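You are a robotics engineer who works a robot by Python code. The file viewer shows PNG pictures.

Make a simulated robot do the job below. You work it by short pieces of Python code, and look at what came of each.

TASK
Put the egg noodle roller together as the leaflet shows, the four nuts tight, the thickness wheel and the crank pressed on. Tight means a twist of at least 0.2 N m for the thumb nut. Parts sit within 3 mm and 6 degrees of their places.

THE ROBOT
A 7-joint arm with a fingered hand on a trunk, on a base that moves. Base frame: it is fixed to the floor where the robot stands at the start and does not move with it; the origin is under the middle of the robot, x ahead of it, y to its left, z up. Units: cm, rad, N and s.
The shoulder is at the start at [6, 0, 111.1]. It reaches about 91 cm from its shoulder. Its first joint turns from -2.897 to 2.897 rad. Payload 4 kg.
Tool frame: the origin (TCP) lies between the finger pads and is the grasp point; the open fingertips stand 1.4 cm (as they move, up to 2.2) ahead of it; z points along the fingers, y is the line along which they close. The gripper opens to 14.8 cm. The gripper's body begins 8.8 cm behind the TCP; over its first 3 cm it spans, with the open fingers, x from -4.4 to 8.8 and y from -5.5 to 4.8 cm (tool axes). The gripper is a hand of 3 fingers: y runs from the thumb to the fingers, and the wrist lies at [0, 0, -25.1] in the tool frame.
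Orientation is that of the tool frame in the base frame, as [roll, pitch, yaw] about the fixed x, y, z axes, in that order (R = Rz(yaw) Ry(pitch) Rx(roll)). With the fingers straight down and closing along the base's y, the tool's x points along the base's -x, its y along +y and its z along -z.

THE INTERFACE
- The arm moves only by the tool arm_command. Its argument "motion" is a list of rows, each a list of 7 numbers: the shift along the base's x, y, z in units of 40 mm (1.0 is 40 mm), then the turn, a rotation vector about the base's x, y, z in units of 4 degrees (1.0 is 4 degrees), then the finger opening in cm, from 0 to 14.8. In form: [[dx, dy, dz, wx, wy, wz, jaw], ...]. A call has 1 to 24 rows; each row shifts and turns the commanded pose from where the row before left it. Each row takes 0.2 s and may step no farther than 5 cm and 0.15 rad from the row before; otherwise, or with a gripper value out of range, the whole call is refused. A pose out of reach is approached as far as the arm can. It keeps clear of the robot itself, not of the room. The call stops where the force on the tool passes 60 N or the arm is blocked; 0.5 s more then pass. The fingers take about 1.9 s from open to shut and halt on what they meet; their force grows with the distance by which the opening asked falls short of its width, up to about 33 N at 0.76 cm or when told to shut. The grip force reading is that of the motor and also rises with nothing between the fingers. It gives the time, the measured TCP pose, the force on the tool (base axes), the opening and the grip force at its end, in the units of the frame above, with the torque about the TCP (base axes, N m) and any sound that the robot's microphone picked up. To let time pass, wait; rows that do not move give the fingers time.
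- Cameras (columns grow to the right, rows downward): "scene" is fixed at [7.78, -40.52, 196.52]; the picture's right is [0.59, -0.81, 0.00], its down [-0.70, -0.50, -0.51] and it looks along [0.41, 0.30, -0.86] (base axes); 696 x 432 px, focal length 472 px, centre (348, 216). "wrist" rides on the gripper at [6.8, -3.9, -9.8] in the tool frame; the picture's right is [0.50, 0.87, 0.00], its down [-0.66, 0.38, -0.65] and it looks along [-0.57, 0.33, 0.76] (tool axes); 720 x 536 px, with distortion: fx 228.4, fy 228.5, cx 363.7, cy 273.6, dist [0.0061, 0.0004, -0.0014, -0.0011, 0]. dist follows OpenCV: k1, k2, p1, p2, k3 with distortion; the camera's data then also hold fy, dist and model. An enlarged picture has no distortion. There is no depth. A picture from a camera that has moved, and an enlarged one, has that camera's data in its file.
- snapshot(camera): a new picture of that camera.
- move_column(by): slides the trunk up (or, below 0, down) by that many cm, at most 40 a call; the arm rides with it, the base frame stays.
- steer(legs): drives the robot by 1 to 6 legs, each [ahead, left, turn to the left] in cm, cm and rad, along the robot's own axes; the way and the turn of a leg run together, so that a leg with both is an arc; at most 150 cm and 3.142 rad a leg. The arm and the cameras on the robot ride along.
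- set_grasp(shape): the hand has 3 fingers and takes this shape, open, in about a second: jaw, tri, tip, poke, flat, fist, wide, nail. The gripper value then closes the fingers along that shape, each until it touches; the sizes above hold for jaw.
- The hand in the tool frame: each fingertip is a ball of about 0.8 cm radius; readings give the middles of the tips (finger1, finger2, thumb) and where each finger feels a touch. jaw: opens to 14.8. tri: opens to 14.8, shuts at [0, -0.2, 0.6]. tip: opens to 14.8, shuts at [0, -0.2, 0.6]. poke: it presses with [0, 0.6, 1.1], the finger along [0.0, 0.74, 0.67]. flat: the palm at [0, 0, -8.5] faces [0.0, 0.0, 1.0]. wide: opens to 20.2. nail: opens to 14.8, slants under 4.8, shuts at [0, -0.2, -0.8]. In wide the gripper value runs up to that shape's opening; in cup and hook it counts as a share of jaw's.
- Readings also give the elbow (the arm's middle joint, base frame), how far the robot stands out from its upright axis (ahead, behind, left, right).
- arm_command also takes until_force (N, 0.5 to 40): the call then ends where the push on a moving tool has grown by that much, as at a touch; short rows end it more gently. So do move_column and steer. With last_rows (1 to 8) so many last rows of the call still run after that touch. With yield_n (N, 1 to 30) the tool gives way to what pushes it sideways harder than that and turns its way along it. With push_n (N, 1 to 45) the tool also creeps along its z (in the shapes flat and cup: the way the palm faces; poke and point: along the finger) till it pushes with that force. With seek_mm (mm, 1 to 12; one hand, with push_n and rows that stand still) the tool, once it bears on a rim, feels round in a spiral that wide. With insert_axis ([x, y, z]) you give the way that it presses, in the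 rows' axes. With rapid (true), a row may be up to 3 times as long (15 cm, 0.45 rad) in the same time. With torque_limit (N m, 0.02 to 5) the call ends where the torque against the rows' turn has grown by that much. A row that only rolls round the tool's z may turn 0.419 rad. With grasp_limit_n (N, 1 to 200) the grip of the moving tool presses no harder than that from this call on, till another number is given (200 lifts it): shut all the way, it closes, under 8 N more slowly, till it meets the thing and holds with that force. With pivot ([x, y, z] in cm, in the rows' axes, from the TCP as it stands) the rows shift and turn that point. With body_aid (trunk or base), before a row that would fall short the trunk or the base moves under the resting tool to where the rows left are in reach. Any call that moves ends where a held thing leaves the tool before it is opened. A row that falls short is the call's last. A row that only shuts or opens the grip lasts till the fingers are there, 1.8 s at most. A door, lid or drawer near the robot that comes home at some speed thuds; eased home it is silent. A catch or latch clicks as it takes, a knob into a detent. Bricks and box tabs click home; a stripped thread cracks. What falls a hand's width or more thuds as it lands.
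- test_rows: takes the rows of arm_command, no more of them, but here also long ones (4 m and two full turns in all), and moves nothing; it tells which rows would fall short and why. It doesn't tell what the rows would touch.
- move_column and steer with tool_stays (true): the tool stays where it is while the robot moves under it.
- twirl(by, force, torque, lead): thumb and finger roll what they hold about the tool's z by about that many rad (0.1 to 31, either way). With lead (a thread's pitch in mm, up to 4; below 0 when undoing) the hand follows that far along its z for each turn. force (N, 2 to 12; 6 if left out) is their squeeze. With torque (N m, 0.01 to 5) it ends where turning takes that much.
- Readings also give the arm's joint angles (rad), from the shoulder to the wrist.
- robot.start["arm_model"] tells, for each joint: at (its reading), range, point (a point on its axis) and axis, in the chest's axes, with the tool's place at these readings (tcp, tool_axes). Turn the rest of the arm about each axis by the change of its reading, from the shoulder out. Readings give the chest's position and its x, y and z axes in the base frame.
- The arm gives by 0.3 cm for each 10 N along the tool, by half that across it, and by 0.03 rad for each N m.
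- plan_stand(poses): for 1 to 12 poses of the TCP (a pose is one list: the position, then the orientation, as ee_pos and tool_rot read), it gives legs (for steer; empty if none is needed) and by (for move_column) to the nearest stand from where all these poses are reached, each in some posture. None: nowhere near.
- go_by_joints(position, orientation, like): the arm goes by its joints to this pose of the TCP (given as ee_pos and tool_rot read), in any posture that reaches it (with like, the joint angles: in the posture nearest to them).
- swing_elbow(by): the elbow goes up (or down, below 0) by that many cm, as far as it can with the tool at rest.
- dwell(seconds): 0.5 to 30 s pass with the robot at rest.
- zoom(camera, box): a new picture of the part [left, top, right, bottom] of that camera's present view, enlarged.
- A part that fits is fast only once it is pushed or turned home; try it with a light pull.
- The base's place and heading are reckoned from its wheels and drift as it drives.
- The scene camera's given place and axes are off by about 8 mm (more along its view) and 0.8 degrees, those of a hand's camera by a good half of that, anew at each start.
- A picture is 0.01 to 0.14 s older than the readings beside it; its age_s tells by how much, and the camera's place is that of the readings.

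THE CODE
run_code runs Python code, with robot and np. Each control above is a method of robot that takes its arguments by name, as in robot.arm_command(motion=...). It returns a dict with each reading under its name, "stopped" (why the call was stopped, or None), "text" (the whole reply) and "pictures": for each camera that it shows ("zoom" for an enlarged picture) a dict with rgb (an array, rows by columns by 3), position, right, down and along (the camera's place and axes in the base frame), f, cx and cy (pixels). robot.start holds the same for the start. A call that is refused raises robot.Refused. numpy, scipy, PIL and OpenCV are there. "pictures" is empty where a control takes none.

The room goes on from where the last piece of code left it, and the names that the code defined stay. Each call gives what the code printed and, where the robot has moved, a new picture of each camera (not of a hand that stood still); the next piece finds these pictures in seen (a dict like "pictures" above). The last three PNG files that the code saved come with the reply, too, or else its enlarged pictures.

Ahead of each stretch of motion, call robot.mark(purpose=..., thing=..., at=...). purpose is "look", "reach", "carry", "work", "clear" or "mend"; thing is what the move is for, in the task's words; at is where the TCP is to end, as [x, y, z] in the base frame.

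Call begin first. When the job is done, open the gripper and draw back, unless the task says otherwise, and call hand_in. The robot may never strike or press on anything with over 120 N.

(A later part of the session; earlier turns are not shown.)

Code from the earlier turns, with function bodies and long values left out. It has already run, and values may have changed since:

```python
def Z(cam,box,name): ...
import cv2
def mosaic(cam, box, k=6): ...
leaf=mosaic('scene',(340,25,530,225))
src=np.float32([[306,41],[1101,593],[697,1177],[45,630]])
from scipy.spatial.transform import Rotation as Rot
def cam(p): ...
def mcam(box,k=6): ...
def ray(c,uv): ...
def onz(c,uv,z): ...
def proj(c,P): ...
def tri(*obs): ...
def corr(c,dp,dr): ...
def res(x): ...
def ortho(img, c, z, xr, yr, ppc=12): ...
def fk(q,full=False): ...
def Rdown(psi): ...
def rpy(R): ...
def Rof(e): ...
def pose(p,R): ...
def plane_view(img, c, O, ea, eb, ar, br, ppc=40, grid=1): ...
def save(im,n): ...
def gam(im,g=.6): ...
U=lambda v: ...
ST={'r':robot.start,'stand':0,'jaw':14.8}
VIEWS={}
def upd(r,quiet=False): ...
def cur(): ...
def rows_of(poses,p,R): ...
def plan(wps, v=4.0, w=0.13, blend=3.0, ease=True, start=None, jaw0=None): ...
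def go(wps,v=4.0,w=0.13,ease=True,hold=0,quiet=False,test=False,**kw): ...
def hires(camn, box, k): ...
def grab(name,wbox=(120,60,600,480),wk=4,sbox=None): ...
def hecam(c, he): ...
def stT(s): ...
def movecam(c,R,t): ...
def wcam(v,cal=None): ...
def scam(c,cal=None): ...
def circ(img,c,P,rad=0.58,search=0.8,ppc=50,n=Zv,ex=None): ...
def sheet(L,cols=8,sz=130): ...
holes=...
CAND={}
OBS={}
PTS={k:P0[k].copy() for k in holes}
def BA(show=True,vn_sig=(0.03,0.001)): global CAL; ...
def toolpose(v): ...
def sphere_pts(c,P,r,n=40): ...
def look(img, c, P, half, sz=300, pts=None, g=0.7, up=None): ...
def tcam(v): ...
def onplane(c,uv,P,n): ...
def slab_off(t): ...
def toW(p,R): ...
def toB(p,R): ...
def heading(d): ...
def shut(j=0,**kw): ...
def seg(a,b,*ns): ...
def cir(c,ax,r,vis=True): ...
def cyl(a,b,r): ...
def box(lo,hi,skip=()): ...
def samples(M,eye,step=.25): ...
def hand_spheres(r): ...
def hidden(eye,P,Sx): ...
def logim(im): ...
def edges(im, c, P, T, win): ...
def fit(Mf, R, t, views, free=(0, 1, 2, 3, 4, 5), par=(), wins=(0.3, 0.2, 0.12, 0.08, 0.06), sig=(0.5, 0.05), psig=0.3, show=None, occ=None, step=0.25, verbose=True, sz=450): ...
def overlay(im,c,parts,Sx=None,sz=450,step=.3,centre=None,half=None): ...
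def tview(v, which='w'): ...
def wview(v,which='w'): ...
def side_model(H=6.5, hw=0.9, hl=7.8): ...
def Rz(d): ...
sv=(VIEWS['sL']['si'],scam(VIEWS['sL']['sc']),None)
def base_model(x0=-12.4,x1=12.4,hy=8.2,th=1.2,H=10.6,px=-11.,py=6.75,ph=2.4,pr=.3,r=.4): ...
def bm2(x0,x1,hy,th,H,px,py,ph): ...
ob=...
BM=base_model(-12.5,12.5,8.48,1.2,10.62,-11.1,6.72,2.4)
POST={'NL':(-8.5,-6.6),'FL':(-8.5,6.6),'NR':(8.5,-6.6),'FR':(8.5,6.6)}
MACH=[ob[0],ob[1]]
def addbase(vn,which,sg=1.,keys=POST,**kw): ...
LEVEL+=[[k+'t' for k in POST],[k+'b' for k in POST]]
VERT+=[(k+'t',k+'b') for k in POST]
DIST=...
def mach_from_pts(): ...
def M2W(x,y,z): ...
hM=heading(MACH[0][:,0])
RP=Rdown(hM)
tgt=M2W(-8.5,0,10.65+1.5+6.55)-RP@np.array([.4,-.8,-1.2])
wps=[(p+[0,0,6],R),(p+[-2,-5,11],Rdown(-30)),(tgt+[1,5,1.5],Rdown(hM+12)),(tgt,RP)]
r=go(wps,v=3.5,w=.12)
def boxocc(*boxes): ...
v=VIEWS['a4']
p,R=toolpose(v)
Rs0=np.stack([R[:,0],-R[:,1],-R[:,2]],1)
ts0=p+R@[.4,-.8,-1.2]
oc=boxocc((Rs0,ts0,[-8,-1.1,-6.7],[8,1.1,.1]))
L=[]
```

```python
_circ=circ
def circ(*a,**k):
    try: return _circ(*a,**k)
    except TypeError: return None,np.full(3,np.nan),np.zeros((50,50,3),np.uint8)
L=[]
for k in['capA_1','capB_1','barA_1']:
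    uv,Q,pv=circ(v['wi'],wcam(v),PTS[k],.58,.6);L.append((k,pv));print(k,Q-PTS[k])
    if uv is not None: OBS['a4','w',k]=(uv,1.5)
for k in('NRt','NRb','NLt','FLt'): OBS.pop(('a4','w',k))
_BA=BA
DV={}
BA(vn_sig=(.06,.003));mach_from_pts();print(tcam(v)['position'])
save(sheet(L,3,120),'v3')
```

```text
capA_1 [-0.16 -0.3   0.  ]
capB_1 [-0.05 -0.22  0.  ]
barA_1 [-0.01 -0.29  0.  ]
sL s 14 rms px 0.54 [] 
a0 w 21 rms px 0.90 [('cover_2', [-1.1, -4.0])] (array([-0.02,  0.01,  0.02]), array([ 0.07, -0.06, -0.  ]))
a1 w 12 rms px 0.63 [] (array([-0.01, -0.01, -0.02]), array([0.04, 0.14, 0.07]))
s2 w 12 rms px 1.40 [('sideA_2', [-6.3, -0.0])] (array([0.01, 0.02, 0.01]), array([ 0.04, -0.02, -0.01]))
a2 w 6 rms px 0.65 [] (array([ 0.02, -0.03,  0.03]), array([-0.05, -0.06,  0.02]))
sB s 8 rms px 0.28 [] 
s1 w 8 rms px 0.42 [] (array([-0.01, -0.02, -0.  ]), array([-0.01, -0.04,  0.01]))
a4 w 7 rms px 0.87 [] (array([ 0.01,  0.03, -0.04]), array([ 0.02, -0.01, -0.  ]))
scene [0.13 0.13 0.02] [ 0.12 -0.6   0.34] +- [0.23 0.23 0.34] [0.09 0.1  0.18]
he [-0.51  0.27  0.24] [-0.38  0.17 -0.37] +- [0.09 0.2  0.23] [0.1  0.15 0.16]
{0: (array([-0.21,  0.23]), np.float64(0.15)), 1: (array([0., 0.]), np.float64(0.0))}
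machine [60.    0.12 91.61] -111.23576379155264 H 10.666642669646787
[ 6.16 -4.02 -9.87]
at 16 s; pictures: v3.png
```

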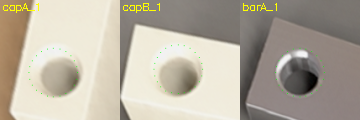

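```python
def camB(c): 
    B=np.stack([c['right'],c['down'],c['along']],1);u,_,vt=np.linalg.svd(B);return u@vt
for vn in('a0','a1','a2','a3','a4'):
    v=VIEWS[vn];p,R=np.array(v['r']['ee_pos']),Rof(v['r']['tool_rot']);print(vn,R.T@(v['wc']['position']-p),np.degrees(Rot.from_matrix(R.T@camB(v['wc'])).as_rotvec()))
def pin(v,Rf,tf,Rt,tt):
    # the view showed a fixed thing at (Rf,tf) that truly is at (Rt,tt): remember the correction of its camera
    dR=Rt@Rf.T;v['fix']=(dR,tt-dR@tf)
def wcamf(v): 
    c=wcam(v); return movecam(c,*v['fix']) if 'fix' in v else c
def wviewf(v):
    a=wview(v);return (a[0],wcamf(v),a[2])
v=VIEWS['a4'];p,R=toolpose(v)
Rf,tf=fit(BM,MACH[0],MACH[1],[wview(v)],step=.2,occ=oc,free=(0,1,2,5));pin(v,Rf,tf,*MACH)
os_=fit(side_model,Rs0,ts0,[wviewf(v),wview(v,'s')],par=(6.55,.9,7.8),psig=.1,show='v',sz=600)
def W2M(P): return (np.array(P)-MACH[1])@MACH[0]
Rs,ts=os_[:2]
for s in(-1,1): print('hole top',W2M(ts+Rs@[s*6.6,0,0]),'bottom',W2M(ts+Rs@[s*6.6,0,-6.55]))
print('in tool',R.T@(ts-p))
```

```text
a0 [ 6.97 -4.1  -9.76] [-36.93 -21.23  57.47]
a1 [ 6.76 -3.96 -9.81] [-37.   -21.41  57.39]
a2 [ 6.77 -3.94 -9.7 ] [-36.95 -21.34  57.13]
a3 [ 6.85 -4.03 -9.81] [-37.   -21.38  57.26]
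a4 [ 6.73 -3.76 -9.88] [-36.95 -21.28  57.35]
fit: n 370 inl 0.97 t [60.    0.07 91.6 ] dt [-0.01 -0.06 -0.01] drot [ 0.  0. -0.] par [] sd [0.01, 0.01, 0.03, 0.05]
fit: n 432 inl 0.96 t [ 63.07   8.18 110.31] dt [ 0.12 -0.02  0.15] drot [-0.11  4.15  1.18] par [6.57 0.89 7.78] sd [0.02, 0.01, 0.02, 0.13, 0.15, 0.07, 0.04, 0.01, 0.01]
hole top [-8.52 -6.64 19.15] bottom [-8.36 -7.09 12.62]
hole top [-8.73  6.53 18.24] bottom [-8.57  6.08 11.71]
in tool [ 0.52 -0.82 -1.35]
at 16 s; pictures: v.png
```

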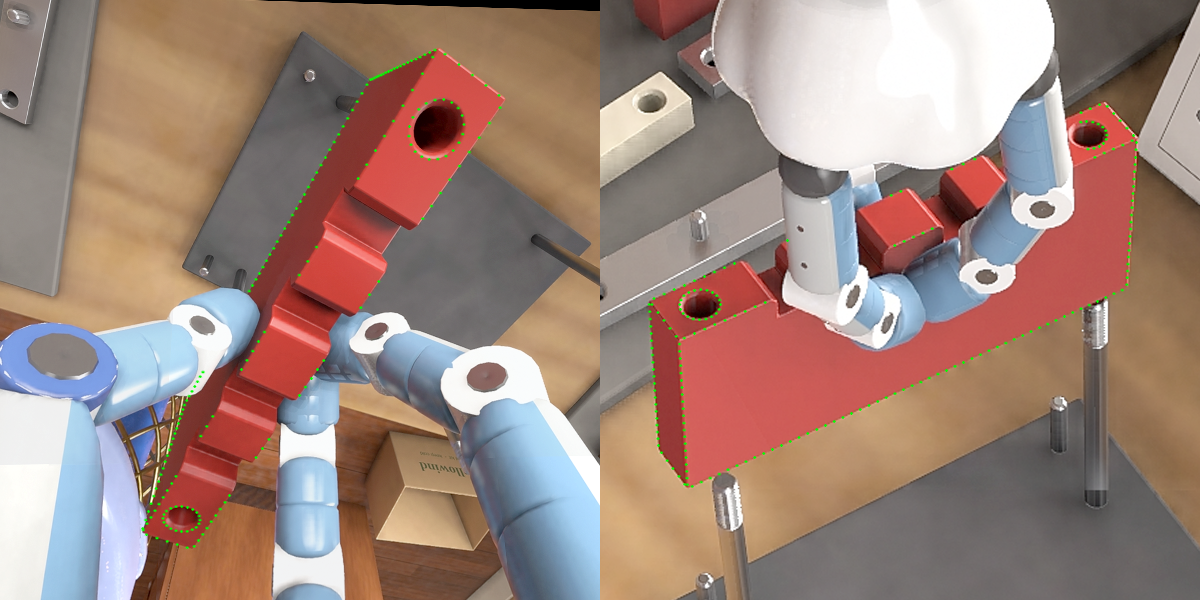

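```python
def carry_to(Rs,ts,Rt,tt):
    # tool pose (as the robot reckons it) that takes a held part from (Rs,ts) to (Rt,tt), world frame
    p,R=toW(*cur());dR=Rt@Rs.T;return toB(tt+dR@(p-ts),dR@R)
def near(Rs,Rt0):
    # of the two ways round (180 deg about z), the one nearer to Rs
    c=[Rt0,Rz(180)@Rt0];return max(c,key=lambda X:np.trace(X@Rs.T))
SM=side_model(6.57,.89,7.78)
Rt=near(Rs,MACH[0]@Rz(90));tt=M2W(-8.5,0,10.65+.45+6.57)
pn,Rn=carry_to(Rs,ts,Rt,tt)
r=go([(pn,Rn)],v=.6,w=.03)
def check(name,M,Rt,tt,boxes=(),sbox=(260,100,400,265),wbox=(120,0,640,400),ref=None,useS=True,show='v',sz=500,**kw):
    v=grab(name,wbox=wbox,wk=3,sbox=sbox if useS else None)
    oc=boxocc(*boxes) if boxes else None
    Rf,tf=fit(ref or BM,MACH[0],MACH[1],[wview(v)],step=.2,occ=oc,free=(0,1,2,5));pin(v,Rf,tf,*MACH)
    return fit(M,Rt,tt,[wviewf(v)]+([wview(v,'s')] if useS else []),show=show,sz=sz,**kw)
Rs,ts=check('a5',SM,Rt,tt,[(Rt,tt,[-8,-1.1,-6.7],[8,1.1,.1])])
for s in(-1,1): print('hole top',W2M(ts+Rs@[s*6.6,0,0]),'bottom',W2M(ts+Rs@[s*6.6,0,-6.57]))
```

```text
t=17.1 p [62.41, 7.36, 107.85] psi -112.3 tilt 4.2 F [-1.3, -0.8, -4.3] T [-0.04, 0.07, 0.0] w 1.9 g 19.7 
    touch: [-, -, [0.06, -1.97, 0.53]]
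    joints allow a turn about the tool's z of: [2.618, -4.189]
fit: n 360 inl 0.91 t [60.05  0.15 91.72] dt [0.05 0.03 0.11] drot [ 0.    0.   -0.05] par [] sd [0.01, 0.01, 0.04, 0.05]
fit: n 423 inl 0.96 t [ 63.18   8.01 109.16] dt [ 0.1  -0.04 -0.12] drot [ 0.17  0.35 -0.08] par [] sd [0.01, 0.01, 0.02, 0.13, 0.16, 0.07]
hole top [-8.51 -6.49 17.6 ] bottom [-8.51 -6.54 11.03]
hole top [-8.49  6.71 17.51] bottom [-8.5   6.66 10.94]
at 17 s; pictures: scene, wrist, v.png
```

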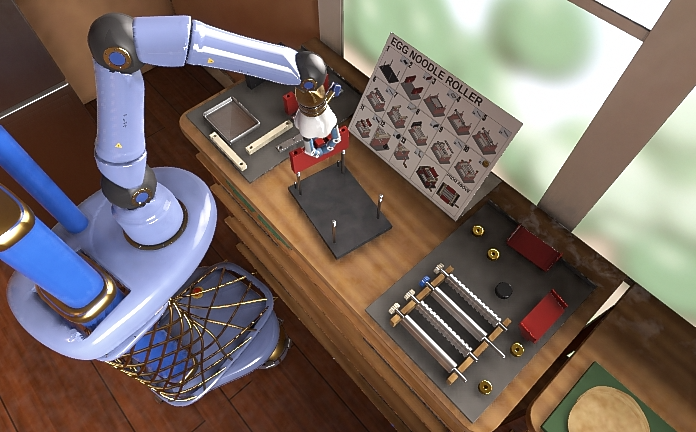

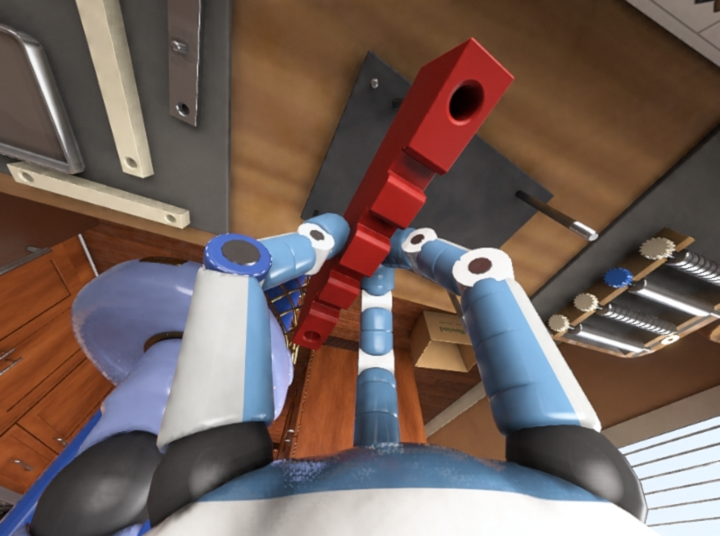

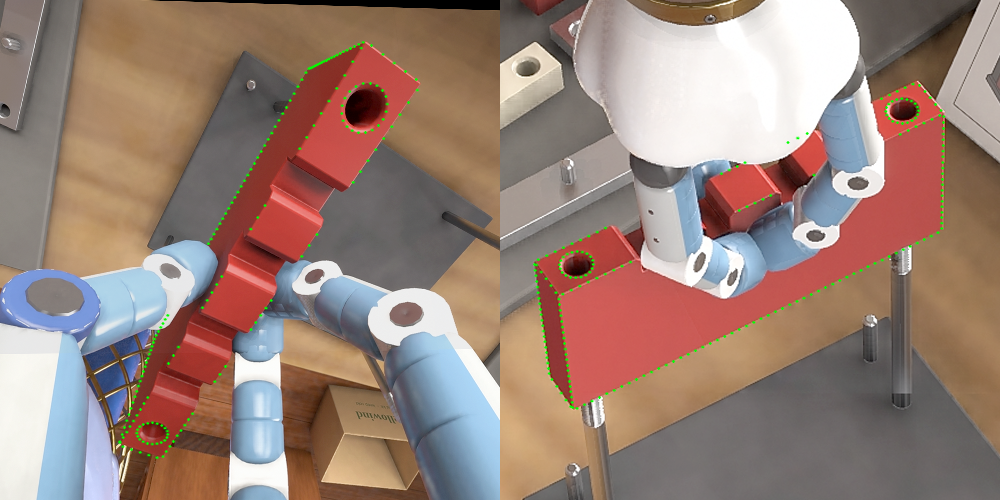

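```python
def run(poses,quiet=False,**kw):
    rows=rows_of(poses,*cur());r=robot.arm_command(motion=rows,**kw);ST['jaw']=rows[-1][6];return upd(r,quiet)
pn,Rn=carry_to(Rs,ts,Rt,M2W(-8.5,0,10.8+6.57))
dz=np.cumsum([0,.25,.25,.3]+[.5]*2+[1]*8+[.5,.3,.3,.3])
print(dz[-1],'seat at',pn[2]-10.8)
r=run([(pn-[0,0,d],Rn,0) for d in dz],until_force=8)
```

```text
11.200000000000003 seat at 96.86429352214506
t=23.0 p [62.46, 7.44, 97.12] psi -112.2 tilt 4.5 F [0.2, -0.2, -1.2] T [-0.04, 0.04, -0.01] w 1.89 g 20.1 STOP: stopped in row 18: the force on the tool changed by as much as was asked; the commanded pose now lies on the row's line, as far along as the tool got
    touch: [-, -, [-0.01, -1.78, 0.53]]
    joints allow a turn about the tool's z of: [2.618, -5.236]
at 23 s; pictures: scene, wrist
```

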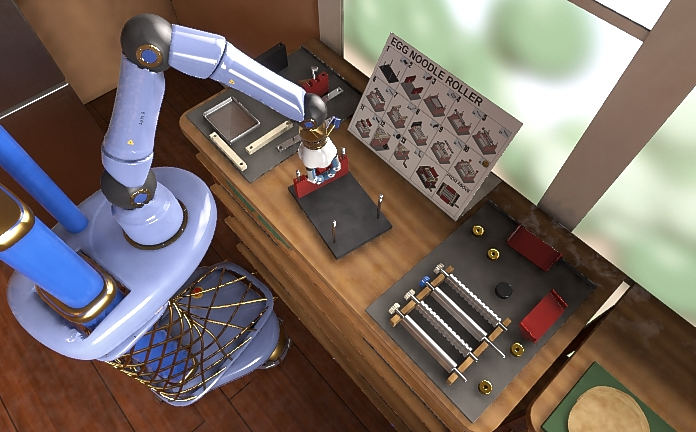

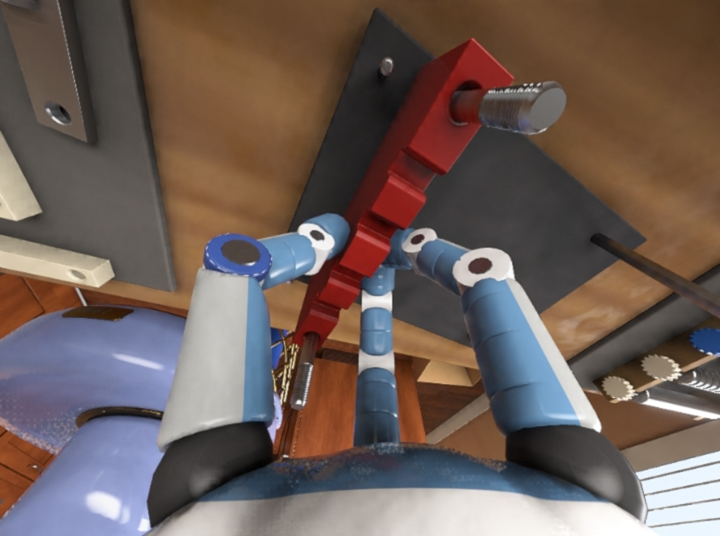

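```python
v=grab('a6',wbox=(120,0,700,430),wk=3)
robot.mark(purpose='clear',thing='side plate',at=[62.5,7.4,105])
p,R=cur()
r=upd(robot.arm_command(motion=[[0,0,0,0,0,0,5.0]]),True);ST['jaw']=5.0
a,b=PTS['sideB_1'],PTS['sideB_2']; RB=Rdown(heading(b-a)-90)
gB=(a+b)/2-RB[:,1]*(-.65)+np.array([0,0,-1.2]); print(gB,heading(b-a)-90)
robot.mark(purpose='reach',thing='side plate',at=gB.tolist())
wps=[(p+[0,0,5],R,5.5),(p+[2.5,3,9],None,6),(gB+[-3,-3,8.5],RB,6.5),(gB+[0,0,4.5],RB,6.5),(gB,RB,5.0)]
go(wps,test=True)
r=go(wps,v=3.5)
v=grab('b0',wbox=(200,0,640,400),wk=3);p,R=toolpose(v)
for k in['sideB_1','sideB_2']:
    uv,Q,pv=circ(v['wi'],wcam(v),PTS[k],.58,.6);print(k,Q-PTS[k],R.T@(Q-p))
```

```text
[84.65 30.   96.32] -102.64404795258493
13 every row is in reach
fingertips at the last pose, as now bent (base frame): [[86.9, 28.0, 95.7], [81.3, 29.1, 95.7], [85.2, 33.4, 95.7]]
t=28.0 p [84.66, 30.13, 96.26] psi -102.8 tilt 0.1 F [-0.4, 0.4, 0.7] T [0.04, 0.01, 0.05] w 4.66 g 0.0 
    joints allow a turn about the tool's z of: [1.745, -5.236]
sideB_1 [-0.01 -0.01  0.  ] [-6.59 -0.5  -1.25]
sideB_2 [0.   0.04 0.  ] [ 6.61 -0.58 -1.26]
at 28 s; pictures: scene, wrist, 219_zoom.png, 220_zoom.png, 221_zoom.png
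```

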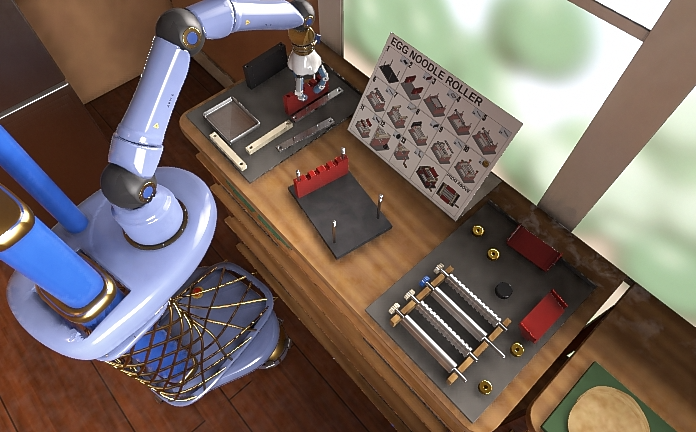

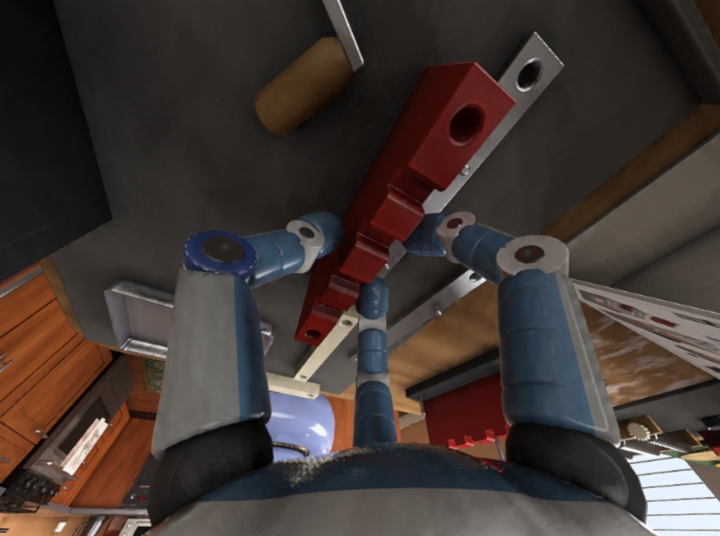

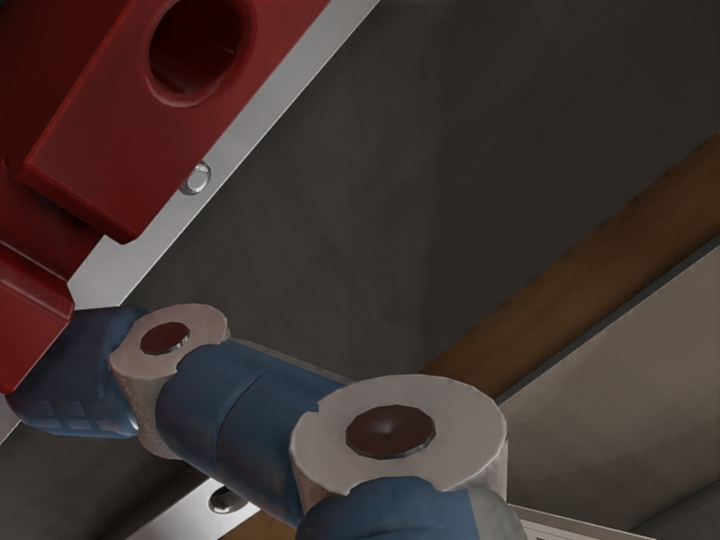

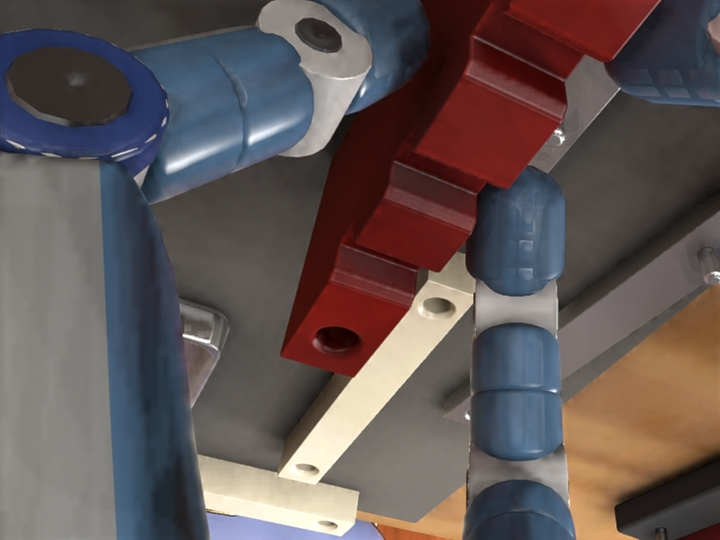

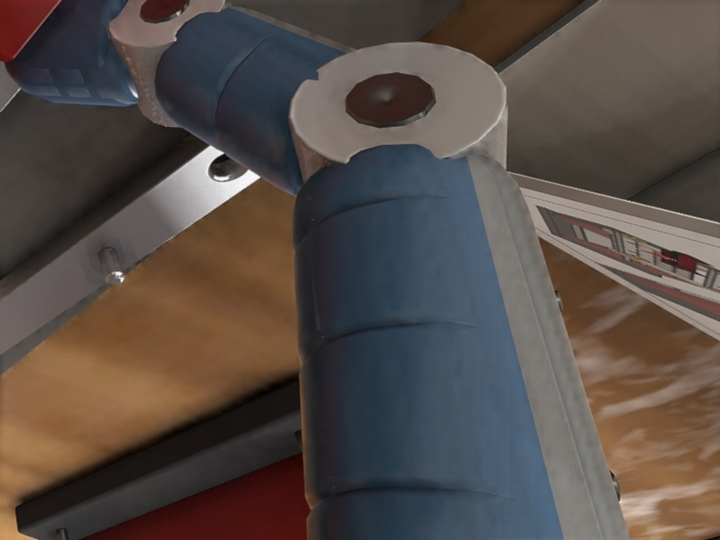

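```python
_grab=grab
def grab(*a,**k):
    v=_grab(*a,**k);save(np.zeros((8,8,3),np.uint8),'v');return v
grab('b0c',wbox=(0,0,400,260),wk=3,sbox=(280,50,350,110))
def grip(lim=20,hold=3,**kw):
    ST['jaw']=0;r=upd(robot.arm_command(motion=[[0,0,0,0,0,0,0]]*(1+hold),grasp_limit_n=lim,**kw));print('tips',r['fingertips']);return r
r=grip(20,4)
p,R=cur();RP=Rdown(heading(MACH[0][:,0]))
off=np.array([0,-.8,-1.3])
tgt=M2W(8.5,0,10.65+1.2+6.57)-RP@off
robot.mark(purpose='carry',thing='side plate',at=(tgt-[0,0,11.8]).tolist())
wps=[(p+[0,0,5],R),([74,24,110],None),(tgt+[2,6,1.5],RP),(tgt,RP)]
r=go(wps,v=3.5,w=.12)
p,R=toW(*cur());Rs0=R@np.diag([1,-1,-1.]);ts0=p+R@off
Rs,ts=check('b1',SM,Rs0,ts0,[(Rs0,ts0,[-8,-1.1,-6.7],[8,1.1,.1])],sbox=(300,130,420,270),wins=(.5,.4,.3,.2,.12,.08,.06))
for s in(-1,1): print('hole top',W2M(ts+Rs@[s*6.6,0,0]),'bottom',W2M(ts+Rs@[s*6.6,0,-6.57]))
```

```text
t=30.7 p [84.48, 30.19, 96.15] psi -102.5 tilt 0.1 F [-0.5, -0.5, -1.7] T [-0.07, 0.05, -0.01] w 1.81 g 20.3 
    mean force: [-0.48, -0.24, -0.08]
    touch: [-, -, [-0.04, -1.81, 0.51]]
    joints allow a turn about the tool's z of: [1.745, -5.236]
tips [[0.75, 0.55, 0.44], [-0.43, 0.5, 0.48], [0.0, -2.35, 0.64]]
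t=34.9 p [56.65, -8.7, 109.0] psi -111.4 tilt 0.2 F [0.2, 0.0, -5.0] T [-0.02, 0.02, 0.0] w 1.8 g 20.1 
    touch: [-, -, [-0.01, -1.8, 0.57]]
    joints allow a turn about the tool's z of: [2.618, -4.014]
fit: n 235 inl 0.97 t [60.05  0.15 91.79] dt [0.05 0.03 0.18] drot [ 0.    0.   -0.13] par [] sd [0.01, 0.03, 0.03, 0.07]
fit: n 392 inl 0.95 t [ 57.15  -7.86 110.07] dt [ 0.22  0.09 -0.23] drot [-1.25  2.1   1.24] par [] sd [0.01, 0.01, 0.02, 0.14, 0.15, 0.06]
hole top [ 8.59 -6.36 18.61] bottom [ 8.81 -6.51 12.05]
hole top [ 8.35  6.83 18.3 ] bottom [ 8.58  6.68 11.74]
at 35 s; pictures: scene, wrist, v.png
```

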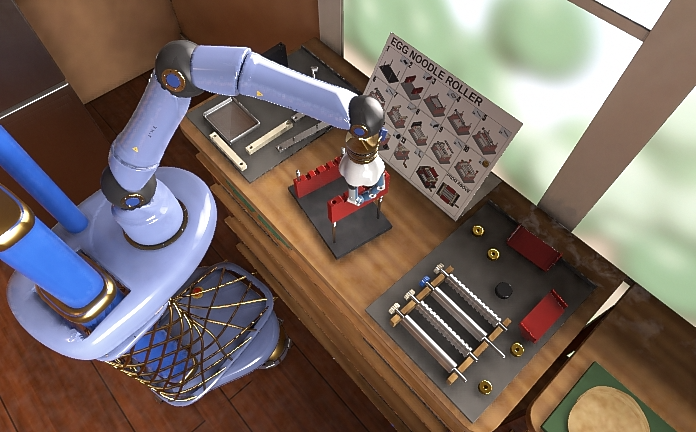

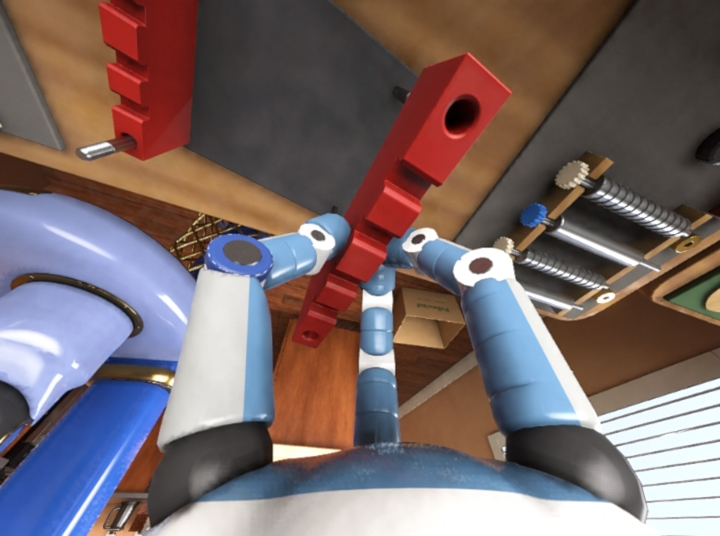

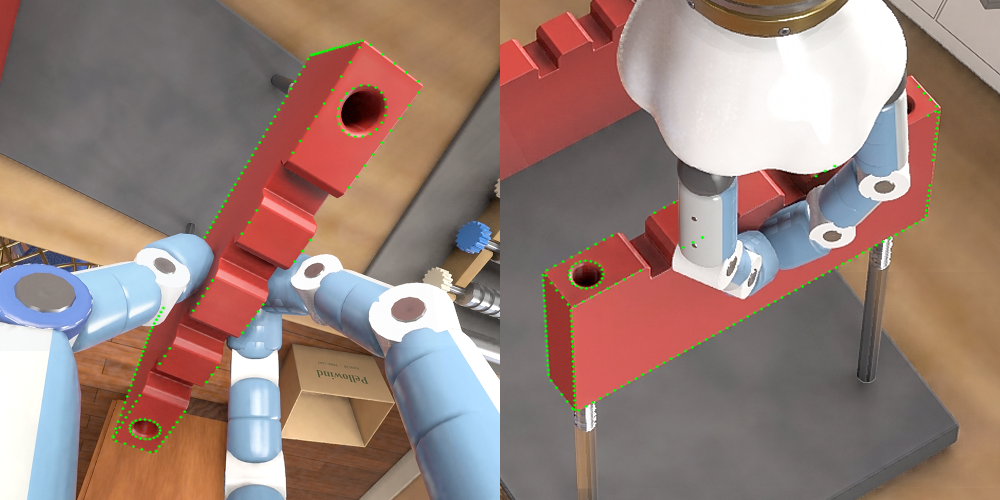

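```python
Rt=near(Rs,MACH[0]@Rz(90))
p,R=cur()
pn,Rn=carry_to(Rs,ts,Rt,M2W(8.5,0,10.95+6.57))
mid=plan([(pn,Rn)],v=.5,w=.02,ease=False)[0]
dz=np.cumsum([.15,.25,.3]+[.5]*2+[1]*8+[.6,.4,.3,.3])
print(len(mid),dz[-1],'seat at',pn[2]-10.95)
r=run(mid+[(pn-[0,0,d],Rn,0) for d in dz],until_force=8)
```

```text
3 11.3 seat at 97.07409422221
t=41.4 p [56.45, -8.54, 97.1] psi -112.1 tilt 2.3 F [-0.1, 1.0, -0.5] T [0.02, 0.02, 0.0] w 1.8 g 19.8 STOP: stopped in row 20: the force on the tool changed by as much as was asked; the commanded pose now lies on the row's line, as far along as the tool got
    touch: [-, -, [0.07, -1.79, 0.49]]
    joints allow a turn about the tool's z of: [2.793, -4.712]
at 41 s; pictures: scene, wrist
```

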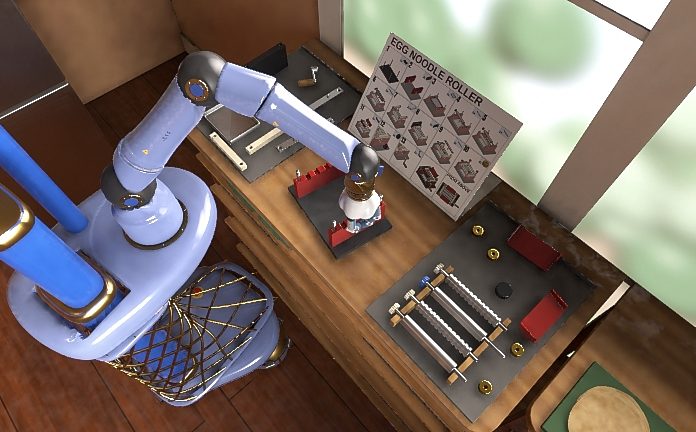

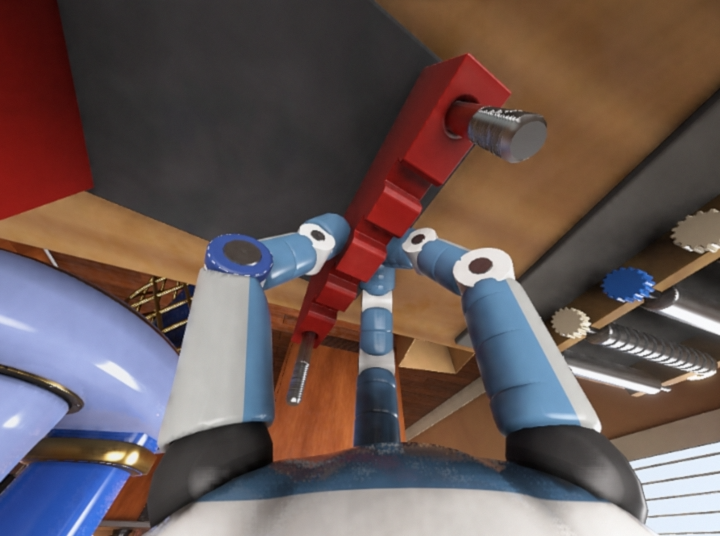

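```python
def panel(x0,y0,w=480,h=480,k=2):
    M=np.array([[k,0,-x0*k],[0,k,-y0*k],[0,0,1.]])@H_leaf
    return np.clip(cv2.warpPerspective(leaf,M,(w*k,h*k),flags=cv2.INTER_CUBIC).astype(float)*1.6,0,255).astype(np.uint8)
H_leaf=cv2.getPerspectiveTransform(src,np.float32([[0,0],[2500,0],[2500,1800],[0,1800]]))
p4=panel(1480,300,480,400);p3=panel(1000,300,480,400)
save(np.hstack([p3,gam(p4,.8)]),'v')
```

```text
at 41 s; pictures: v.png
```

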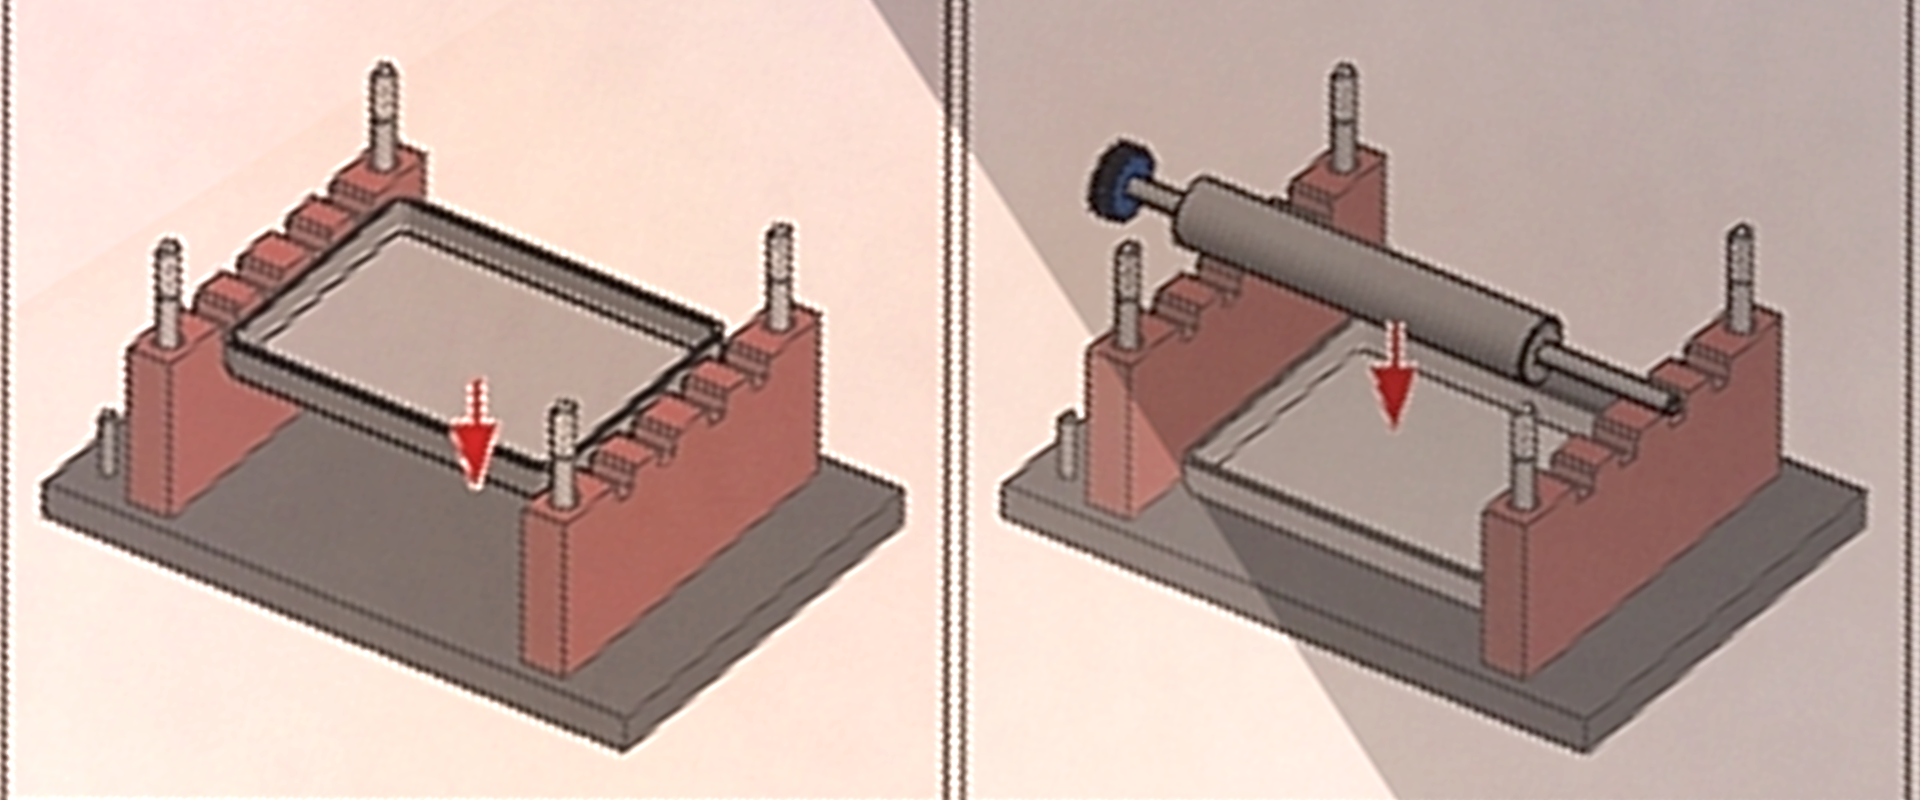

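```python
X=np.array([[-12.5,-8.48,0],[12.5,-8.48,0],[12.5,8.48,0],[12.5,-8.48,-1.2],[-12.5,-8.48,-1.2],[12.5,8.48,-1.2],[-8.5,-6.6,10.62],[-8.5,6.6,10.62],[8.5,6.6,10.62],[8.5,-6.6,10.62],[9.4,-7.8,0],[9.4,7.8,6.57],[9.4,-7.8,6.57],[-7.6,-7.8,0]])
uv=np.array([[1002,485],[1586,716],[1866,492],[1586,752],[1002,518],[1866,526],[1128,245],[1344,67],[1741,229],[1525,405],[1524,676],[1781,315],[1524,524],[1128,516]])-[960,0]
A,*_=np.linalg.lstsq(np.c_[X,np.ones(len(X))],uv,rcond=None);print((np.c_[X,np.ones(len(X))]@A-uv).round(0).T,A.T)
af=lambda P:np.c_[np.atleast_2d(P),np.ones(len(np.atleast_2d(P)))]@A
def tray_model(hx=7.2,hy=5.5,h=1.4,w=.2):
    M=[];c=.9
    for s in(-1,1):
        for o in(0,w):
            M+=[seg([-hx+c,s*(hy-o),h],[hx-c,s*(hy-o),h]),seg([s*(hx-o),-hy+c,h],[s*(hx-o),hy-c,h])]
    return M
o=gam(p4,.8).copy()
P=samples(tray_model(),np.array([0,-50,50.]),.5)[0]
for u in af(np.vstack([P,[[x,-5.5,0] for x in np.arange(-6,6,.5)]])): cv2.circle(o,tuple(int(round(a)) for a in u),2,(0,255,0),-1)
save(o[250:700,100:700],'v2')
ot=fit(tray_model,Rz(-103),[65.5,43.5,92.4],[wview(VIEWS['a1']),wview(VIEWS['a2']),sv],free=(0,1,2,5),par=(7.2,5.5,1.4,.2),wins=(.6,.4,.3,.2,.1,.06),psig=.05,verbose=False)
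ot=fit(lambda hx,hy:tray_model(hx,hy),ot[0],[*ot[1][:2],90.97],[wview(VIEWS['a1']),wview(VIEWS['a2']),(sv[0],scam(VIEWS['sL']['sc']),None)],free=(0,1,2,5),par=(7.2,5.5),wins=(.6,.4,.3,.2,.1,.06),show='v',sz=450)
print(heading(ot[0][:,0]))
```

```text
[[ 0. -0. -1. -0.  0. -1. -1.  0.  0. -1.  1.  1.  1. -0.]
 [-0.  3.  2. -5. -5. -4. -1.  2. -1. -2.  5.  2. -0.  5.]] [[ 23.35  16.47   0.04 473.76]
 [  9.36 -13.28 -23.85 489.09]]
fit: n 572 inl 0.98 t [65.3  43.55 91.1 ] dt [0.02 0.04 0.13] drot [0.   0.   0.04] par [7.2  5.54] sd [0.01, 0.01, 0.02, 0.1, 0.01, 0.01]
-102.14930619632288
at 41 s; pictures: v2.png, v.png
```

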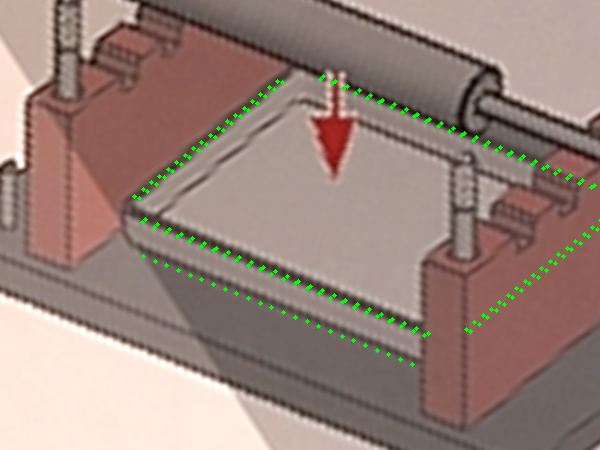

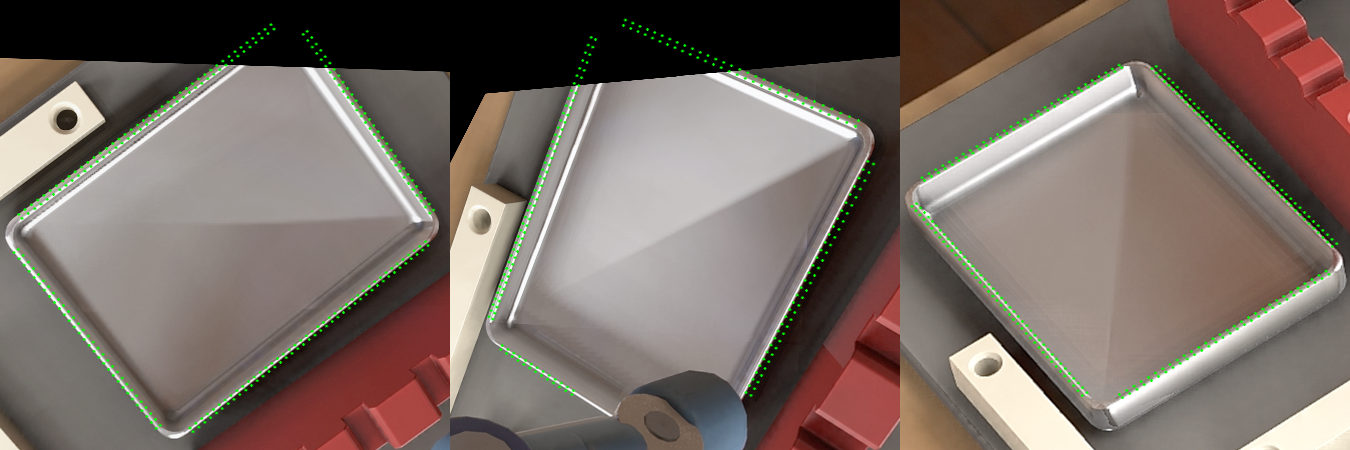

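```python
robot.mark(purpose='clear',thing='side plate',at=[56.5,-8.5,105])
p,R=cur()
def jaw(j,**kw):
    ST['jaw']=j;return upd(robot.arm_command(motion=[[0,0,0,0,0,0,j]],**kw),True)
jaw(4.5)
RT=Rdown(heading(ot[0][:,0])+90);gT=np.r_[ot[1][:2],93.5]+RT[:,1]*1.5;print(gT)
robot.mark(purpose='reach',thing='tray',at=[gT[0],gT[1],92.6])
wps=[(p+[0,0,5],R,5.5),(p+[1,4,9.5],Rdown(-100),6),([64,30,106],Rdown(-30),9),(gT+[0,-1,5],RT,9),(gT,RT,9)]
r=go(wps,v=4)
v=grab('t0',wbox=(100,0,640,420),wk=3)
o=fit(tray_model(7.2,5.5),ot[0],ot[1],[wview(v)],free=(0,1,2,5),wins=(.3,.2,.1,.06),show='v',sz=600);p,R=toolpose(v);print(R.T@(o[1]-p),r['fingertips'])
```

```text
[66.77 43.23 93.5 ]
t=47.3 p [66.74, 43.29, 93.43] psi -12.2 tilt 0.2 F [-0.7, 1.1, 0.5] T [0.02, 0.02, -0.01] w 8.93 g 0.0 
    joints allow a turn about the tool's z of: [3.491, -4.363]
fit: n 227 inl 0.91 t [65.31 43.62 90.97] dt [ 0.01  0.06 -0.13] drot [ 0.    0.   -0.18] par [] sd [0.01, 0.01, 0.01, 0.1]
[ 0.01 -1.47  2.46] [[4.54, 2.57, 0.62], [-4.56, 2.53, 0.61], [0.04, -5.33, 0.56]]
at 47 s; pictures: scene, wrist, v.png
```

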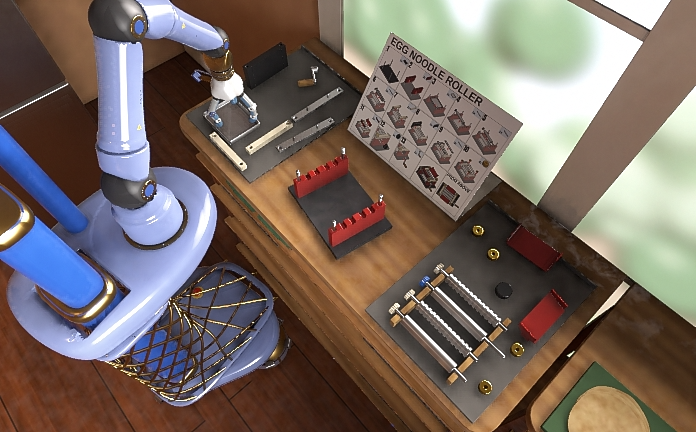

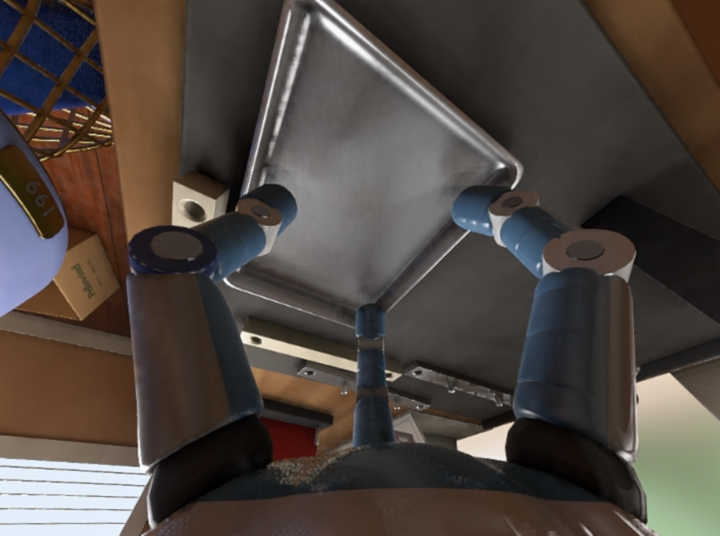

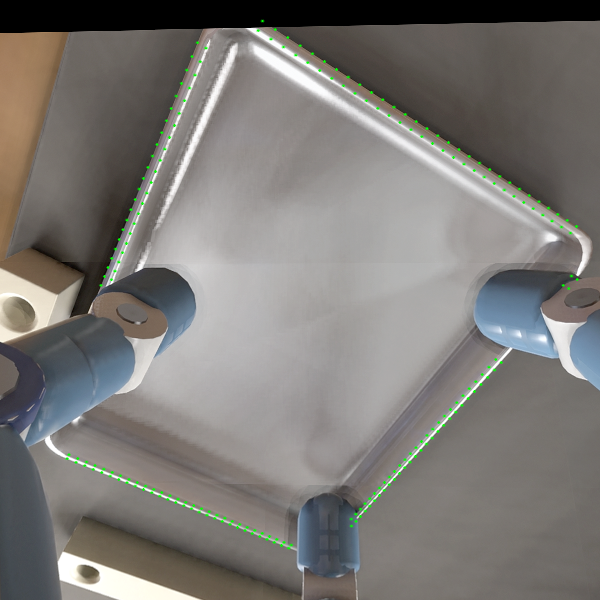

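```python
def touch(d,step=.15,f=3,dirn=(0,0,-1),**kw):
    n=int(np.ceil(d/step));s=np.array(dirn,float)*d/n/4
    return upd(robot.arm_command(motion=[[*map(float,s),0,0,0,ST['jaw']]]*n,until_force=f,**kw))
r=touch(1.5,.15,2.5)
print(r['fingertips'])
if r['stopped']:
    r=upd(robot.arm_command(motion=[[0,0,.02,0,0,0,10.0],[0,0,0,0,0,0,10.8],[0,0,0,0,0,0,11.4],[0,0,0,0,0,0,11.4],[0,0,0,0,0,0,11.4]]));ST['jaw']=11.4;print(r['fingertips'])
```

```text
t=49.1 p [66.81, 43.16, 92.66] psi -12.2 tilt 0.3 F [-1.2, -1.3, 2.2] T [0.08, -0.05, 0.02] w 8.97 g 0.0 STOP: stopped in row 7: the force on the tool changed by as much as was asked; the commanded pose now lies on the row's line, as far along as the tool got
    touch: [[4.66, 2.73, 1.54], -, -]
    joints allow a turn about the tool's z of: [3.491, -4.363]
[[4.54, 2.57, 0.62], [-4.56, 2.53, 0.61], [0.04, -5.33, 0.56]]
t=52.0 p [66.81, 43.22, 92.78] psi -12.2 tilt 0.2 F [-0.3, -0.6, 1.6] T [-0.09, -0.02, 0.05] w 10.97 g 0.0 
    mean force: [0.94, 0.05, 2.36]
    touch: [[5.72, 3.74, 0.55], [-5.53, 3.66, 0.52], [0.02, -6.65, 0.41]]
    joints allow a turn about the tool's z of: [3.491, -4.363]
[[5.63, 2.91, 0.64], [-5.51, 2.92, 0.75], [-0.04, -5.86, 0.69]]
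at 52 s; pictures: scene, wrist
```

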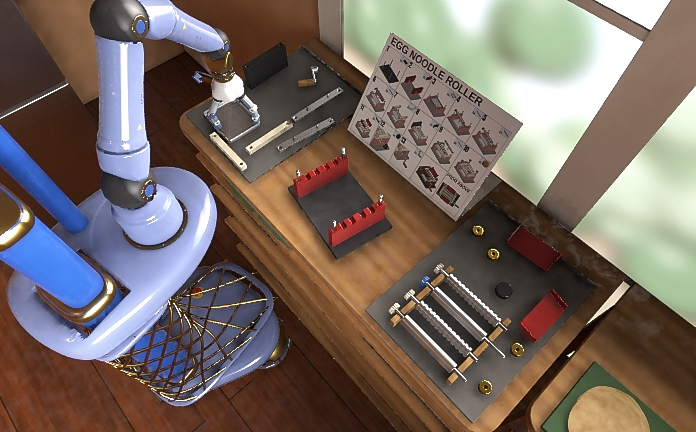

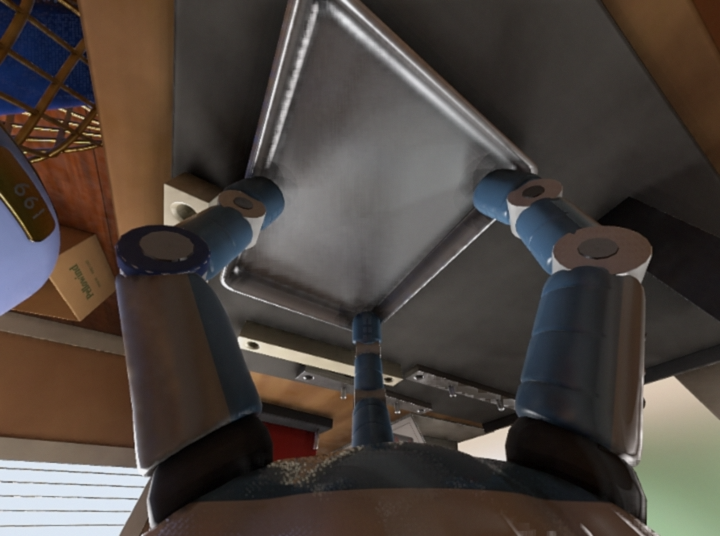

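```python
robot.mark(purpose='carry',thing='tray',at=[61.4,-0.4,93.3])
r=upd(robot.arm_command(motion=[[0,0,.08,0,0,0,11.4],[0,0,.15,0,0,0,11.4],[0,0,.25,0,0,0,11.4],[0,0,.25,0,0,0,11.4],[0,0,0,0,0,0,11.4],[0,0,0,0,0,0,11.4]]));print(r['fingertips'])
```

```text
t=53.7 p [66.8, 43.3, 95.63] psi -12.4 tilt 0.3 F [0.6, -0.7, -0.9] T [0.01, -0.01, 0.0] w 10.87 g 0.0 
    mean force: [-0.24, -0.19, -0.93]
    touch: [[5.81, 3.99, 0.46], [-5.82, 3.97, 0.6], [0.04, -6.5, 0.28]]
    joints allow a turn about the tool's z of: [3.491, -4.363]
[[5.54, 3.18, 0.64], [-5.61, 3.11, 0.55], [-0.01, -5.71, 0.52]]
at 54 s; pictures: scene, wrist
```

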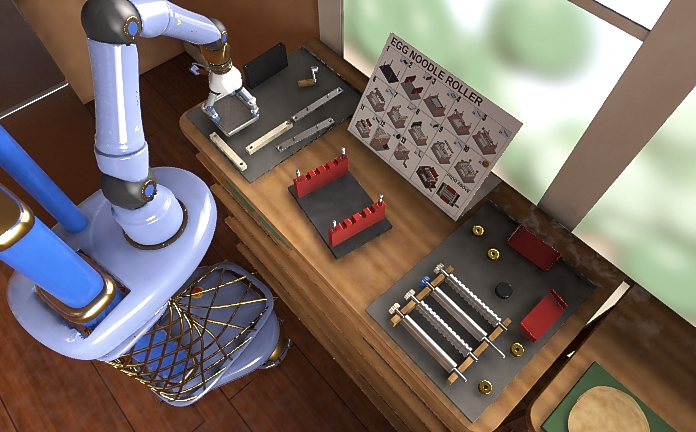

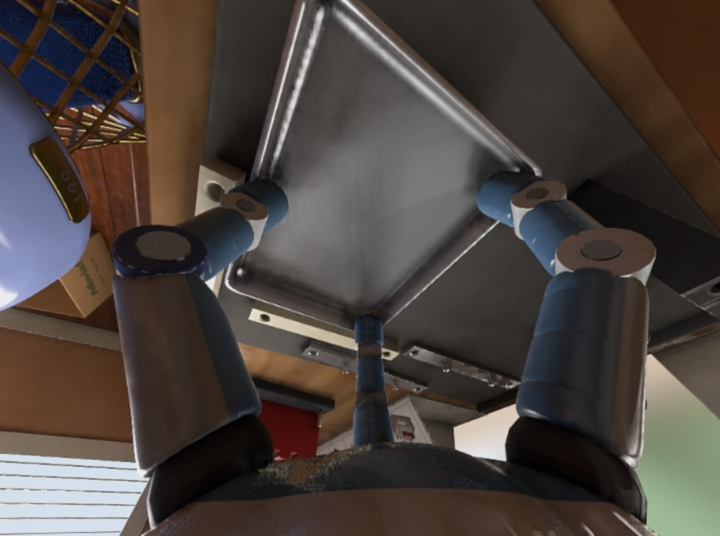

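```python
p,R=cur();hM=heading(MACH[0][:,0]);RQ=Rdown(hM+90)
offT=np.array([0,-1.3,1.7])
tgt=M2W(0,0,7.6)-RQ@offT
r=go([([p[0]-.5,p[1]-3,102],R),([65,22,107],None),(tgt+[.5,3,6],RQ),(tgt+[0,0,3],RQ),(tgt,RQ)],v=3.2)
print(r['fingertips'])
def place_model(M,R,t):
    o=[]
    for m in M:
        if m[0]=='s': o.append(('s',R@m[1]+t,R@m[2]+t,[R@n for n in m[3]]))
        elif m[0]=='c': o.append(('c',R@m[1]+t,R@m[2],m[3],m[4]))
        else: o.append(('y',R@m[1]+t,R@m[2]+t,m[3]))
    return o
SIDES=[(MACH[0]@Rz(90),M2W(s*8.5,0,6.57)) for s in(-1,1)]
SB=[(R_,t_,[-7.75,-.86,-6.5],[7.75,.86,-.03]) for R_,t_ in SIDES]
BM2=BM+place_model(SM,Rz(90),np.array([-8.5,0,6.57]))+place_model(SM,Rz(90),np.array([8.5,0,6.57]))
p,R=toW(*cur());Rs0=MACH[0];ts0=p+R@offT
TM=tray_model(7.2,5.5)
Rs,ts=check('t1',TM,Rs0,ts0,SB+[(Rs0,ts0,[-7.3,-5.6,0],[7.3,5.6,1.4])],ref=BM2,sbox=(280,120,400,265),wbox=(100,0,640,420),wins=(.3,.2,.12,.08,.06),sz=600)
print(W2M(ts),np.degrees(Rot.from_matrix(MACH[0].T@Rs).as_rotvec()))
```

```text
t=57.8 p [61.17, -0.32, 100.86] psi -21.4 tilt 0.3 F [1.2, -0.5, -0.6] T [-0.03, -0.04, -0.01] w 10.93 g 0.1 
    touch: [[5.93, 3.99, 0.5], [-6.02, 3.89, 0.63], [-0.04, -6.42, 0.36]]
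    joints allow a turn about the tool's z of: [4.189, -3.316]
[[5.7, 3.3, 0.64], [-5.71, 3.36, 0.52], [-0.05, -5.58, 0.46]]
fit: n 168 inl 0.91 t [60.14  0.2  91.85] dt [0.13 0.08 0.24] drot [ 0.    0.   -0.08] par [] sd [0.01, 0.01, 0.03, 0.07]
fit: n 331 inl 0.93 t [60.04  0.26 99.16] dt [ 0.08  0.11 -0.  ] drot [ 2.36 -0.01 -0.14] par [] sd [0.01, 0.01, 0.02, 0.19, 0.27, 0.11]
[-0.14 -0.02  7.55] [-0.85  2.2  -0.14]
at 58 s; pictures: scene, wrist, v.png
```

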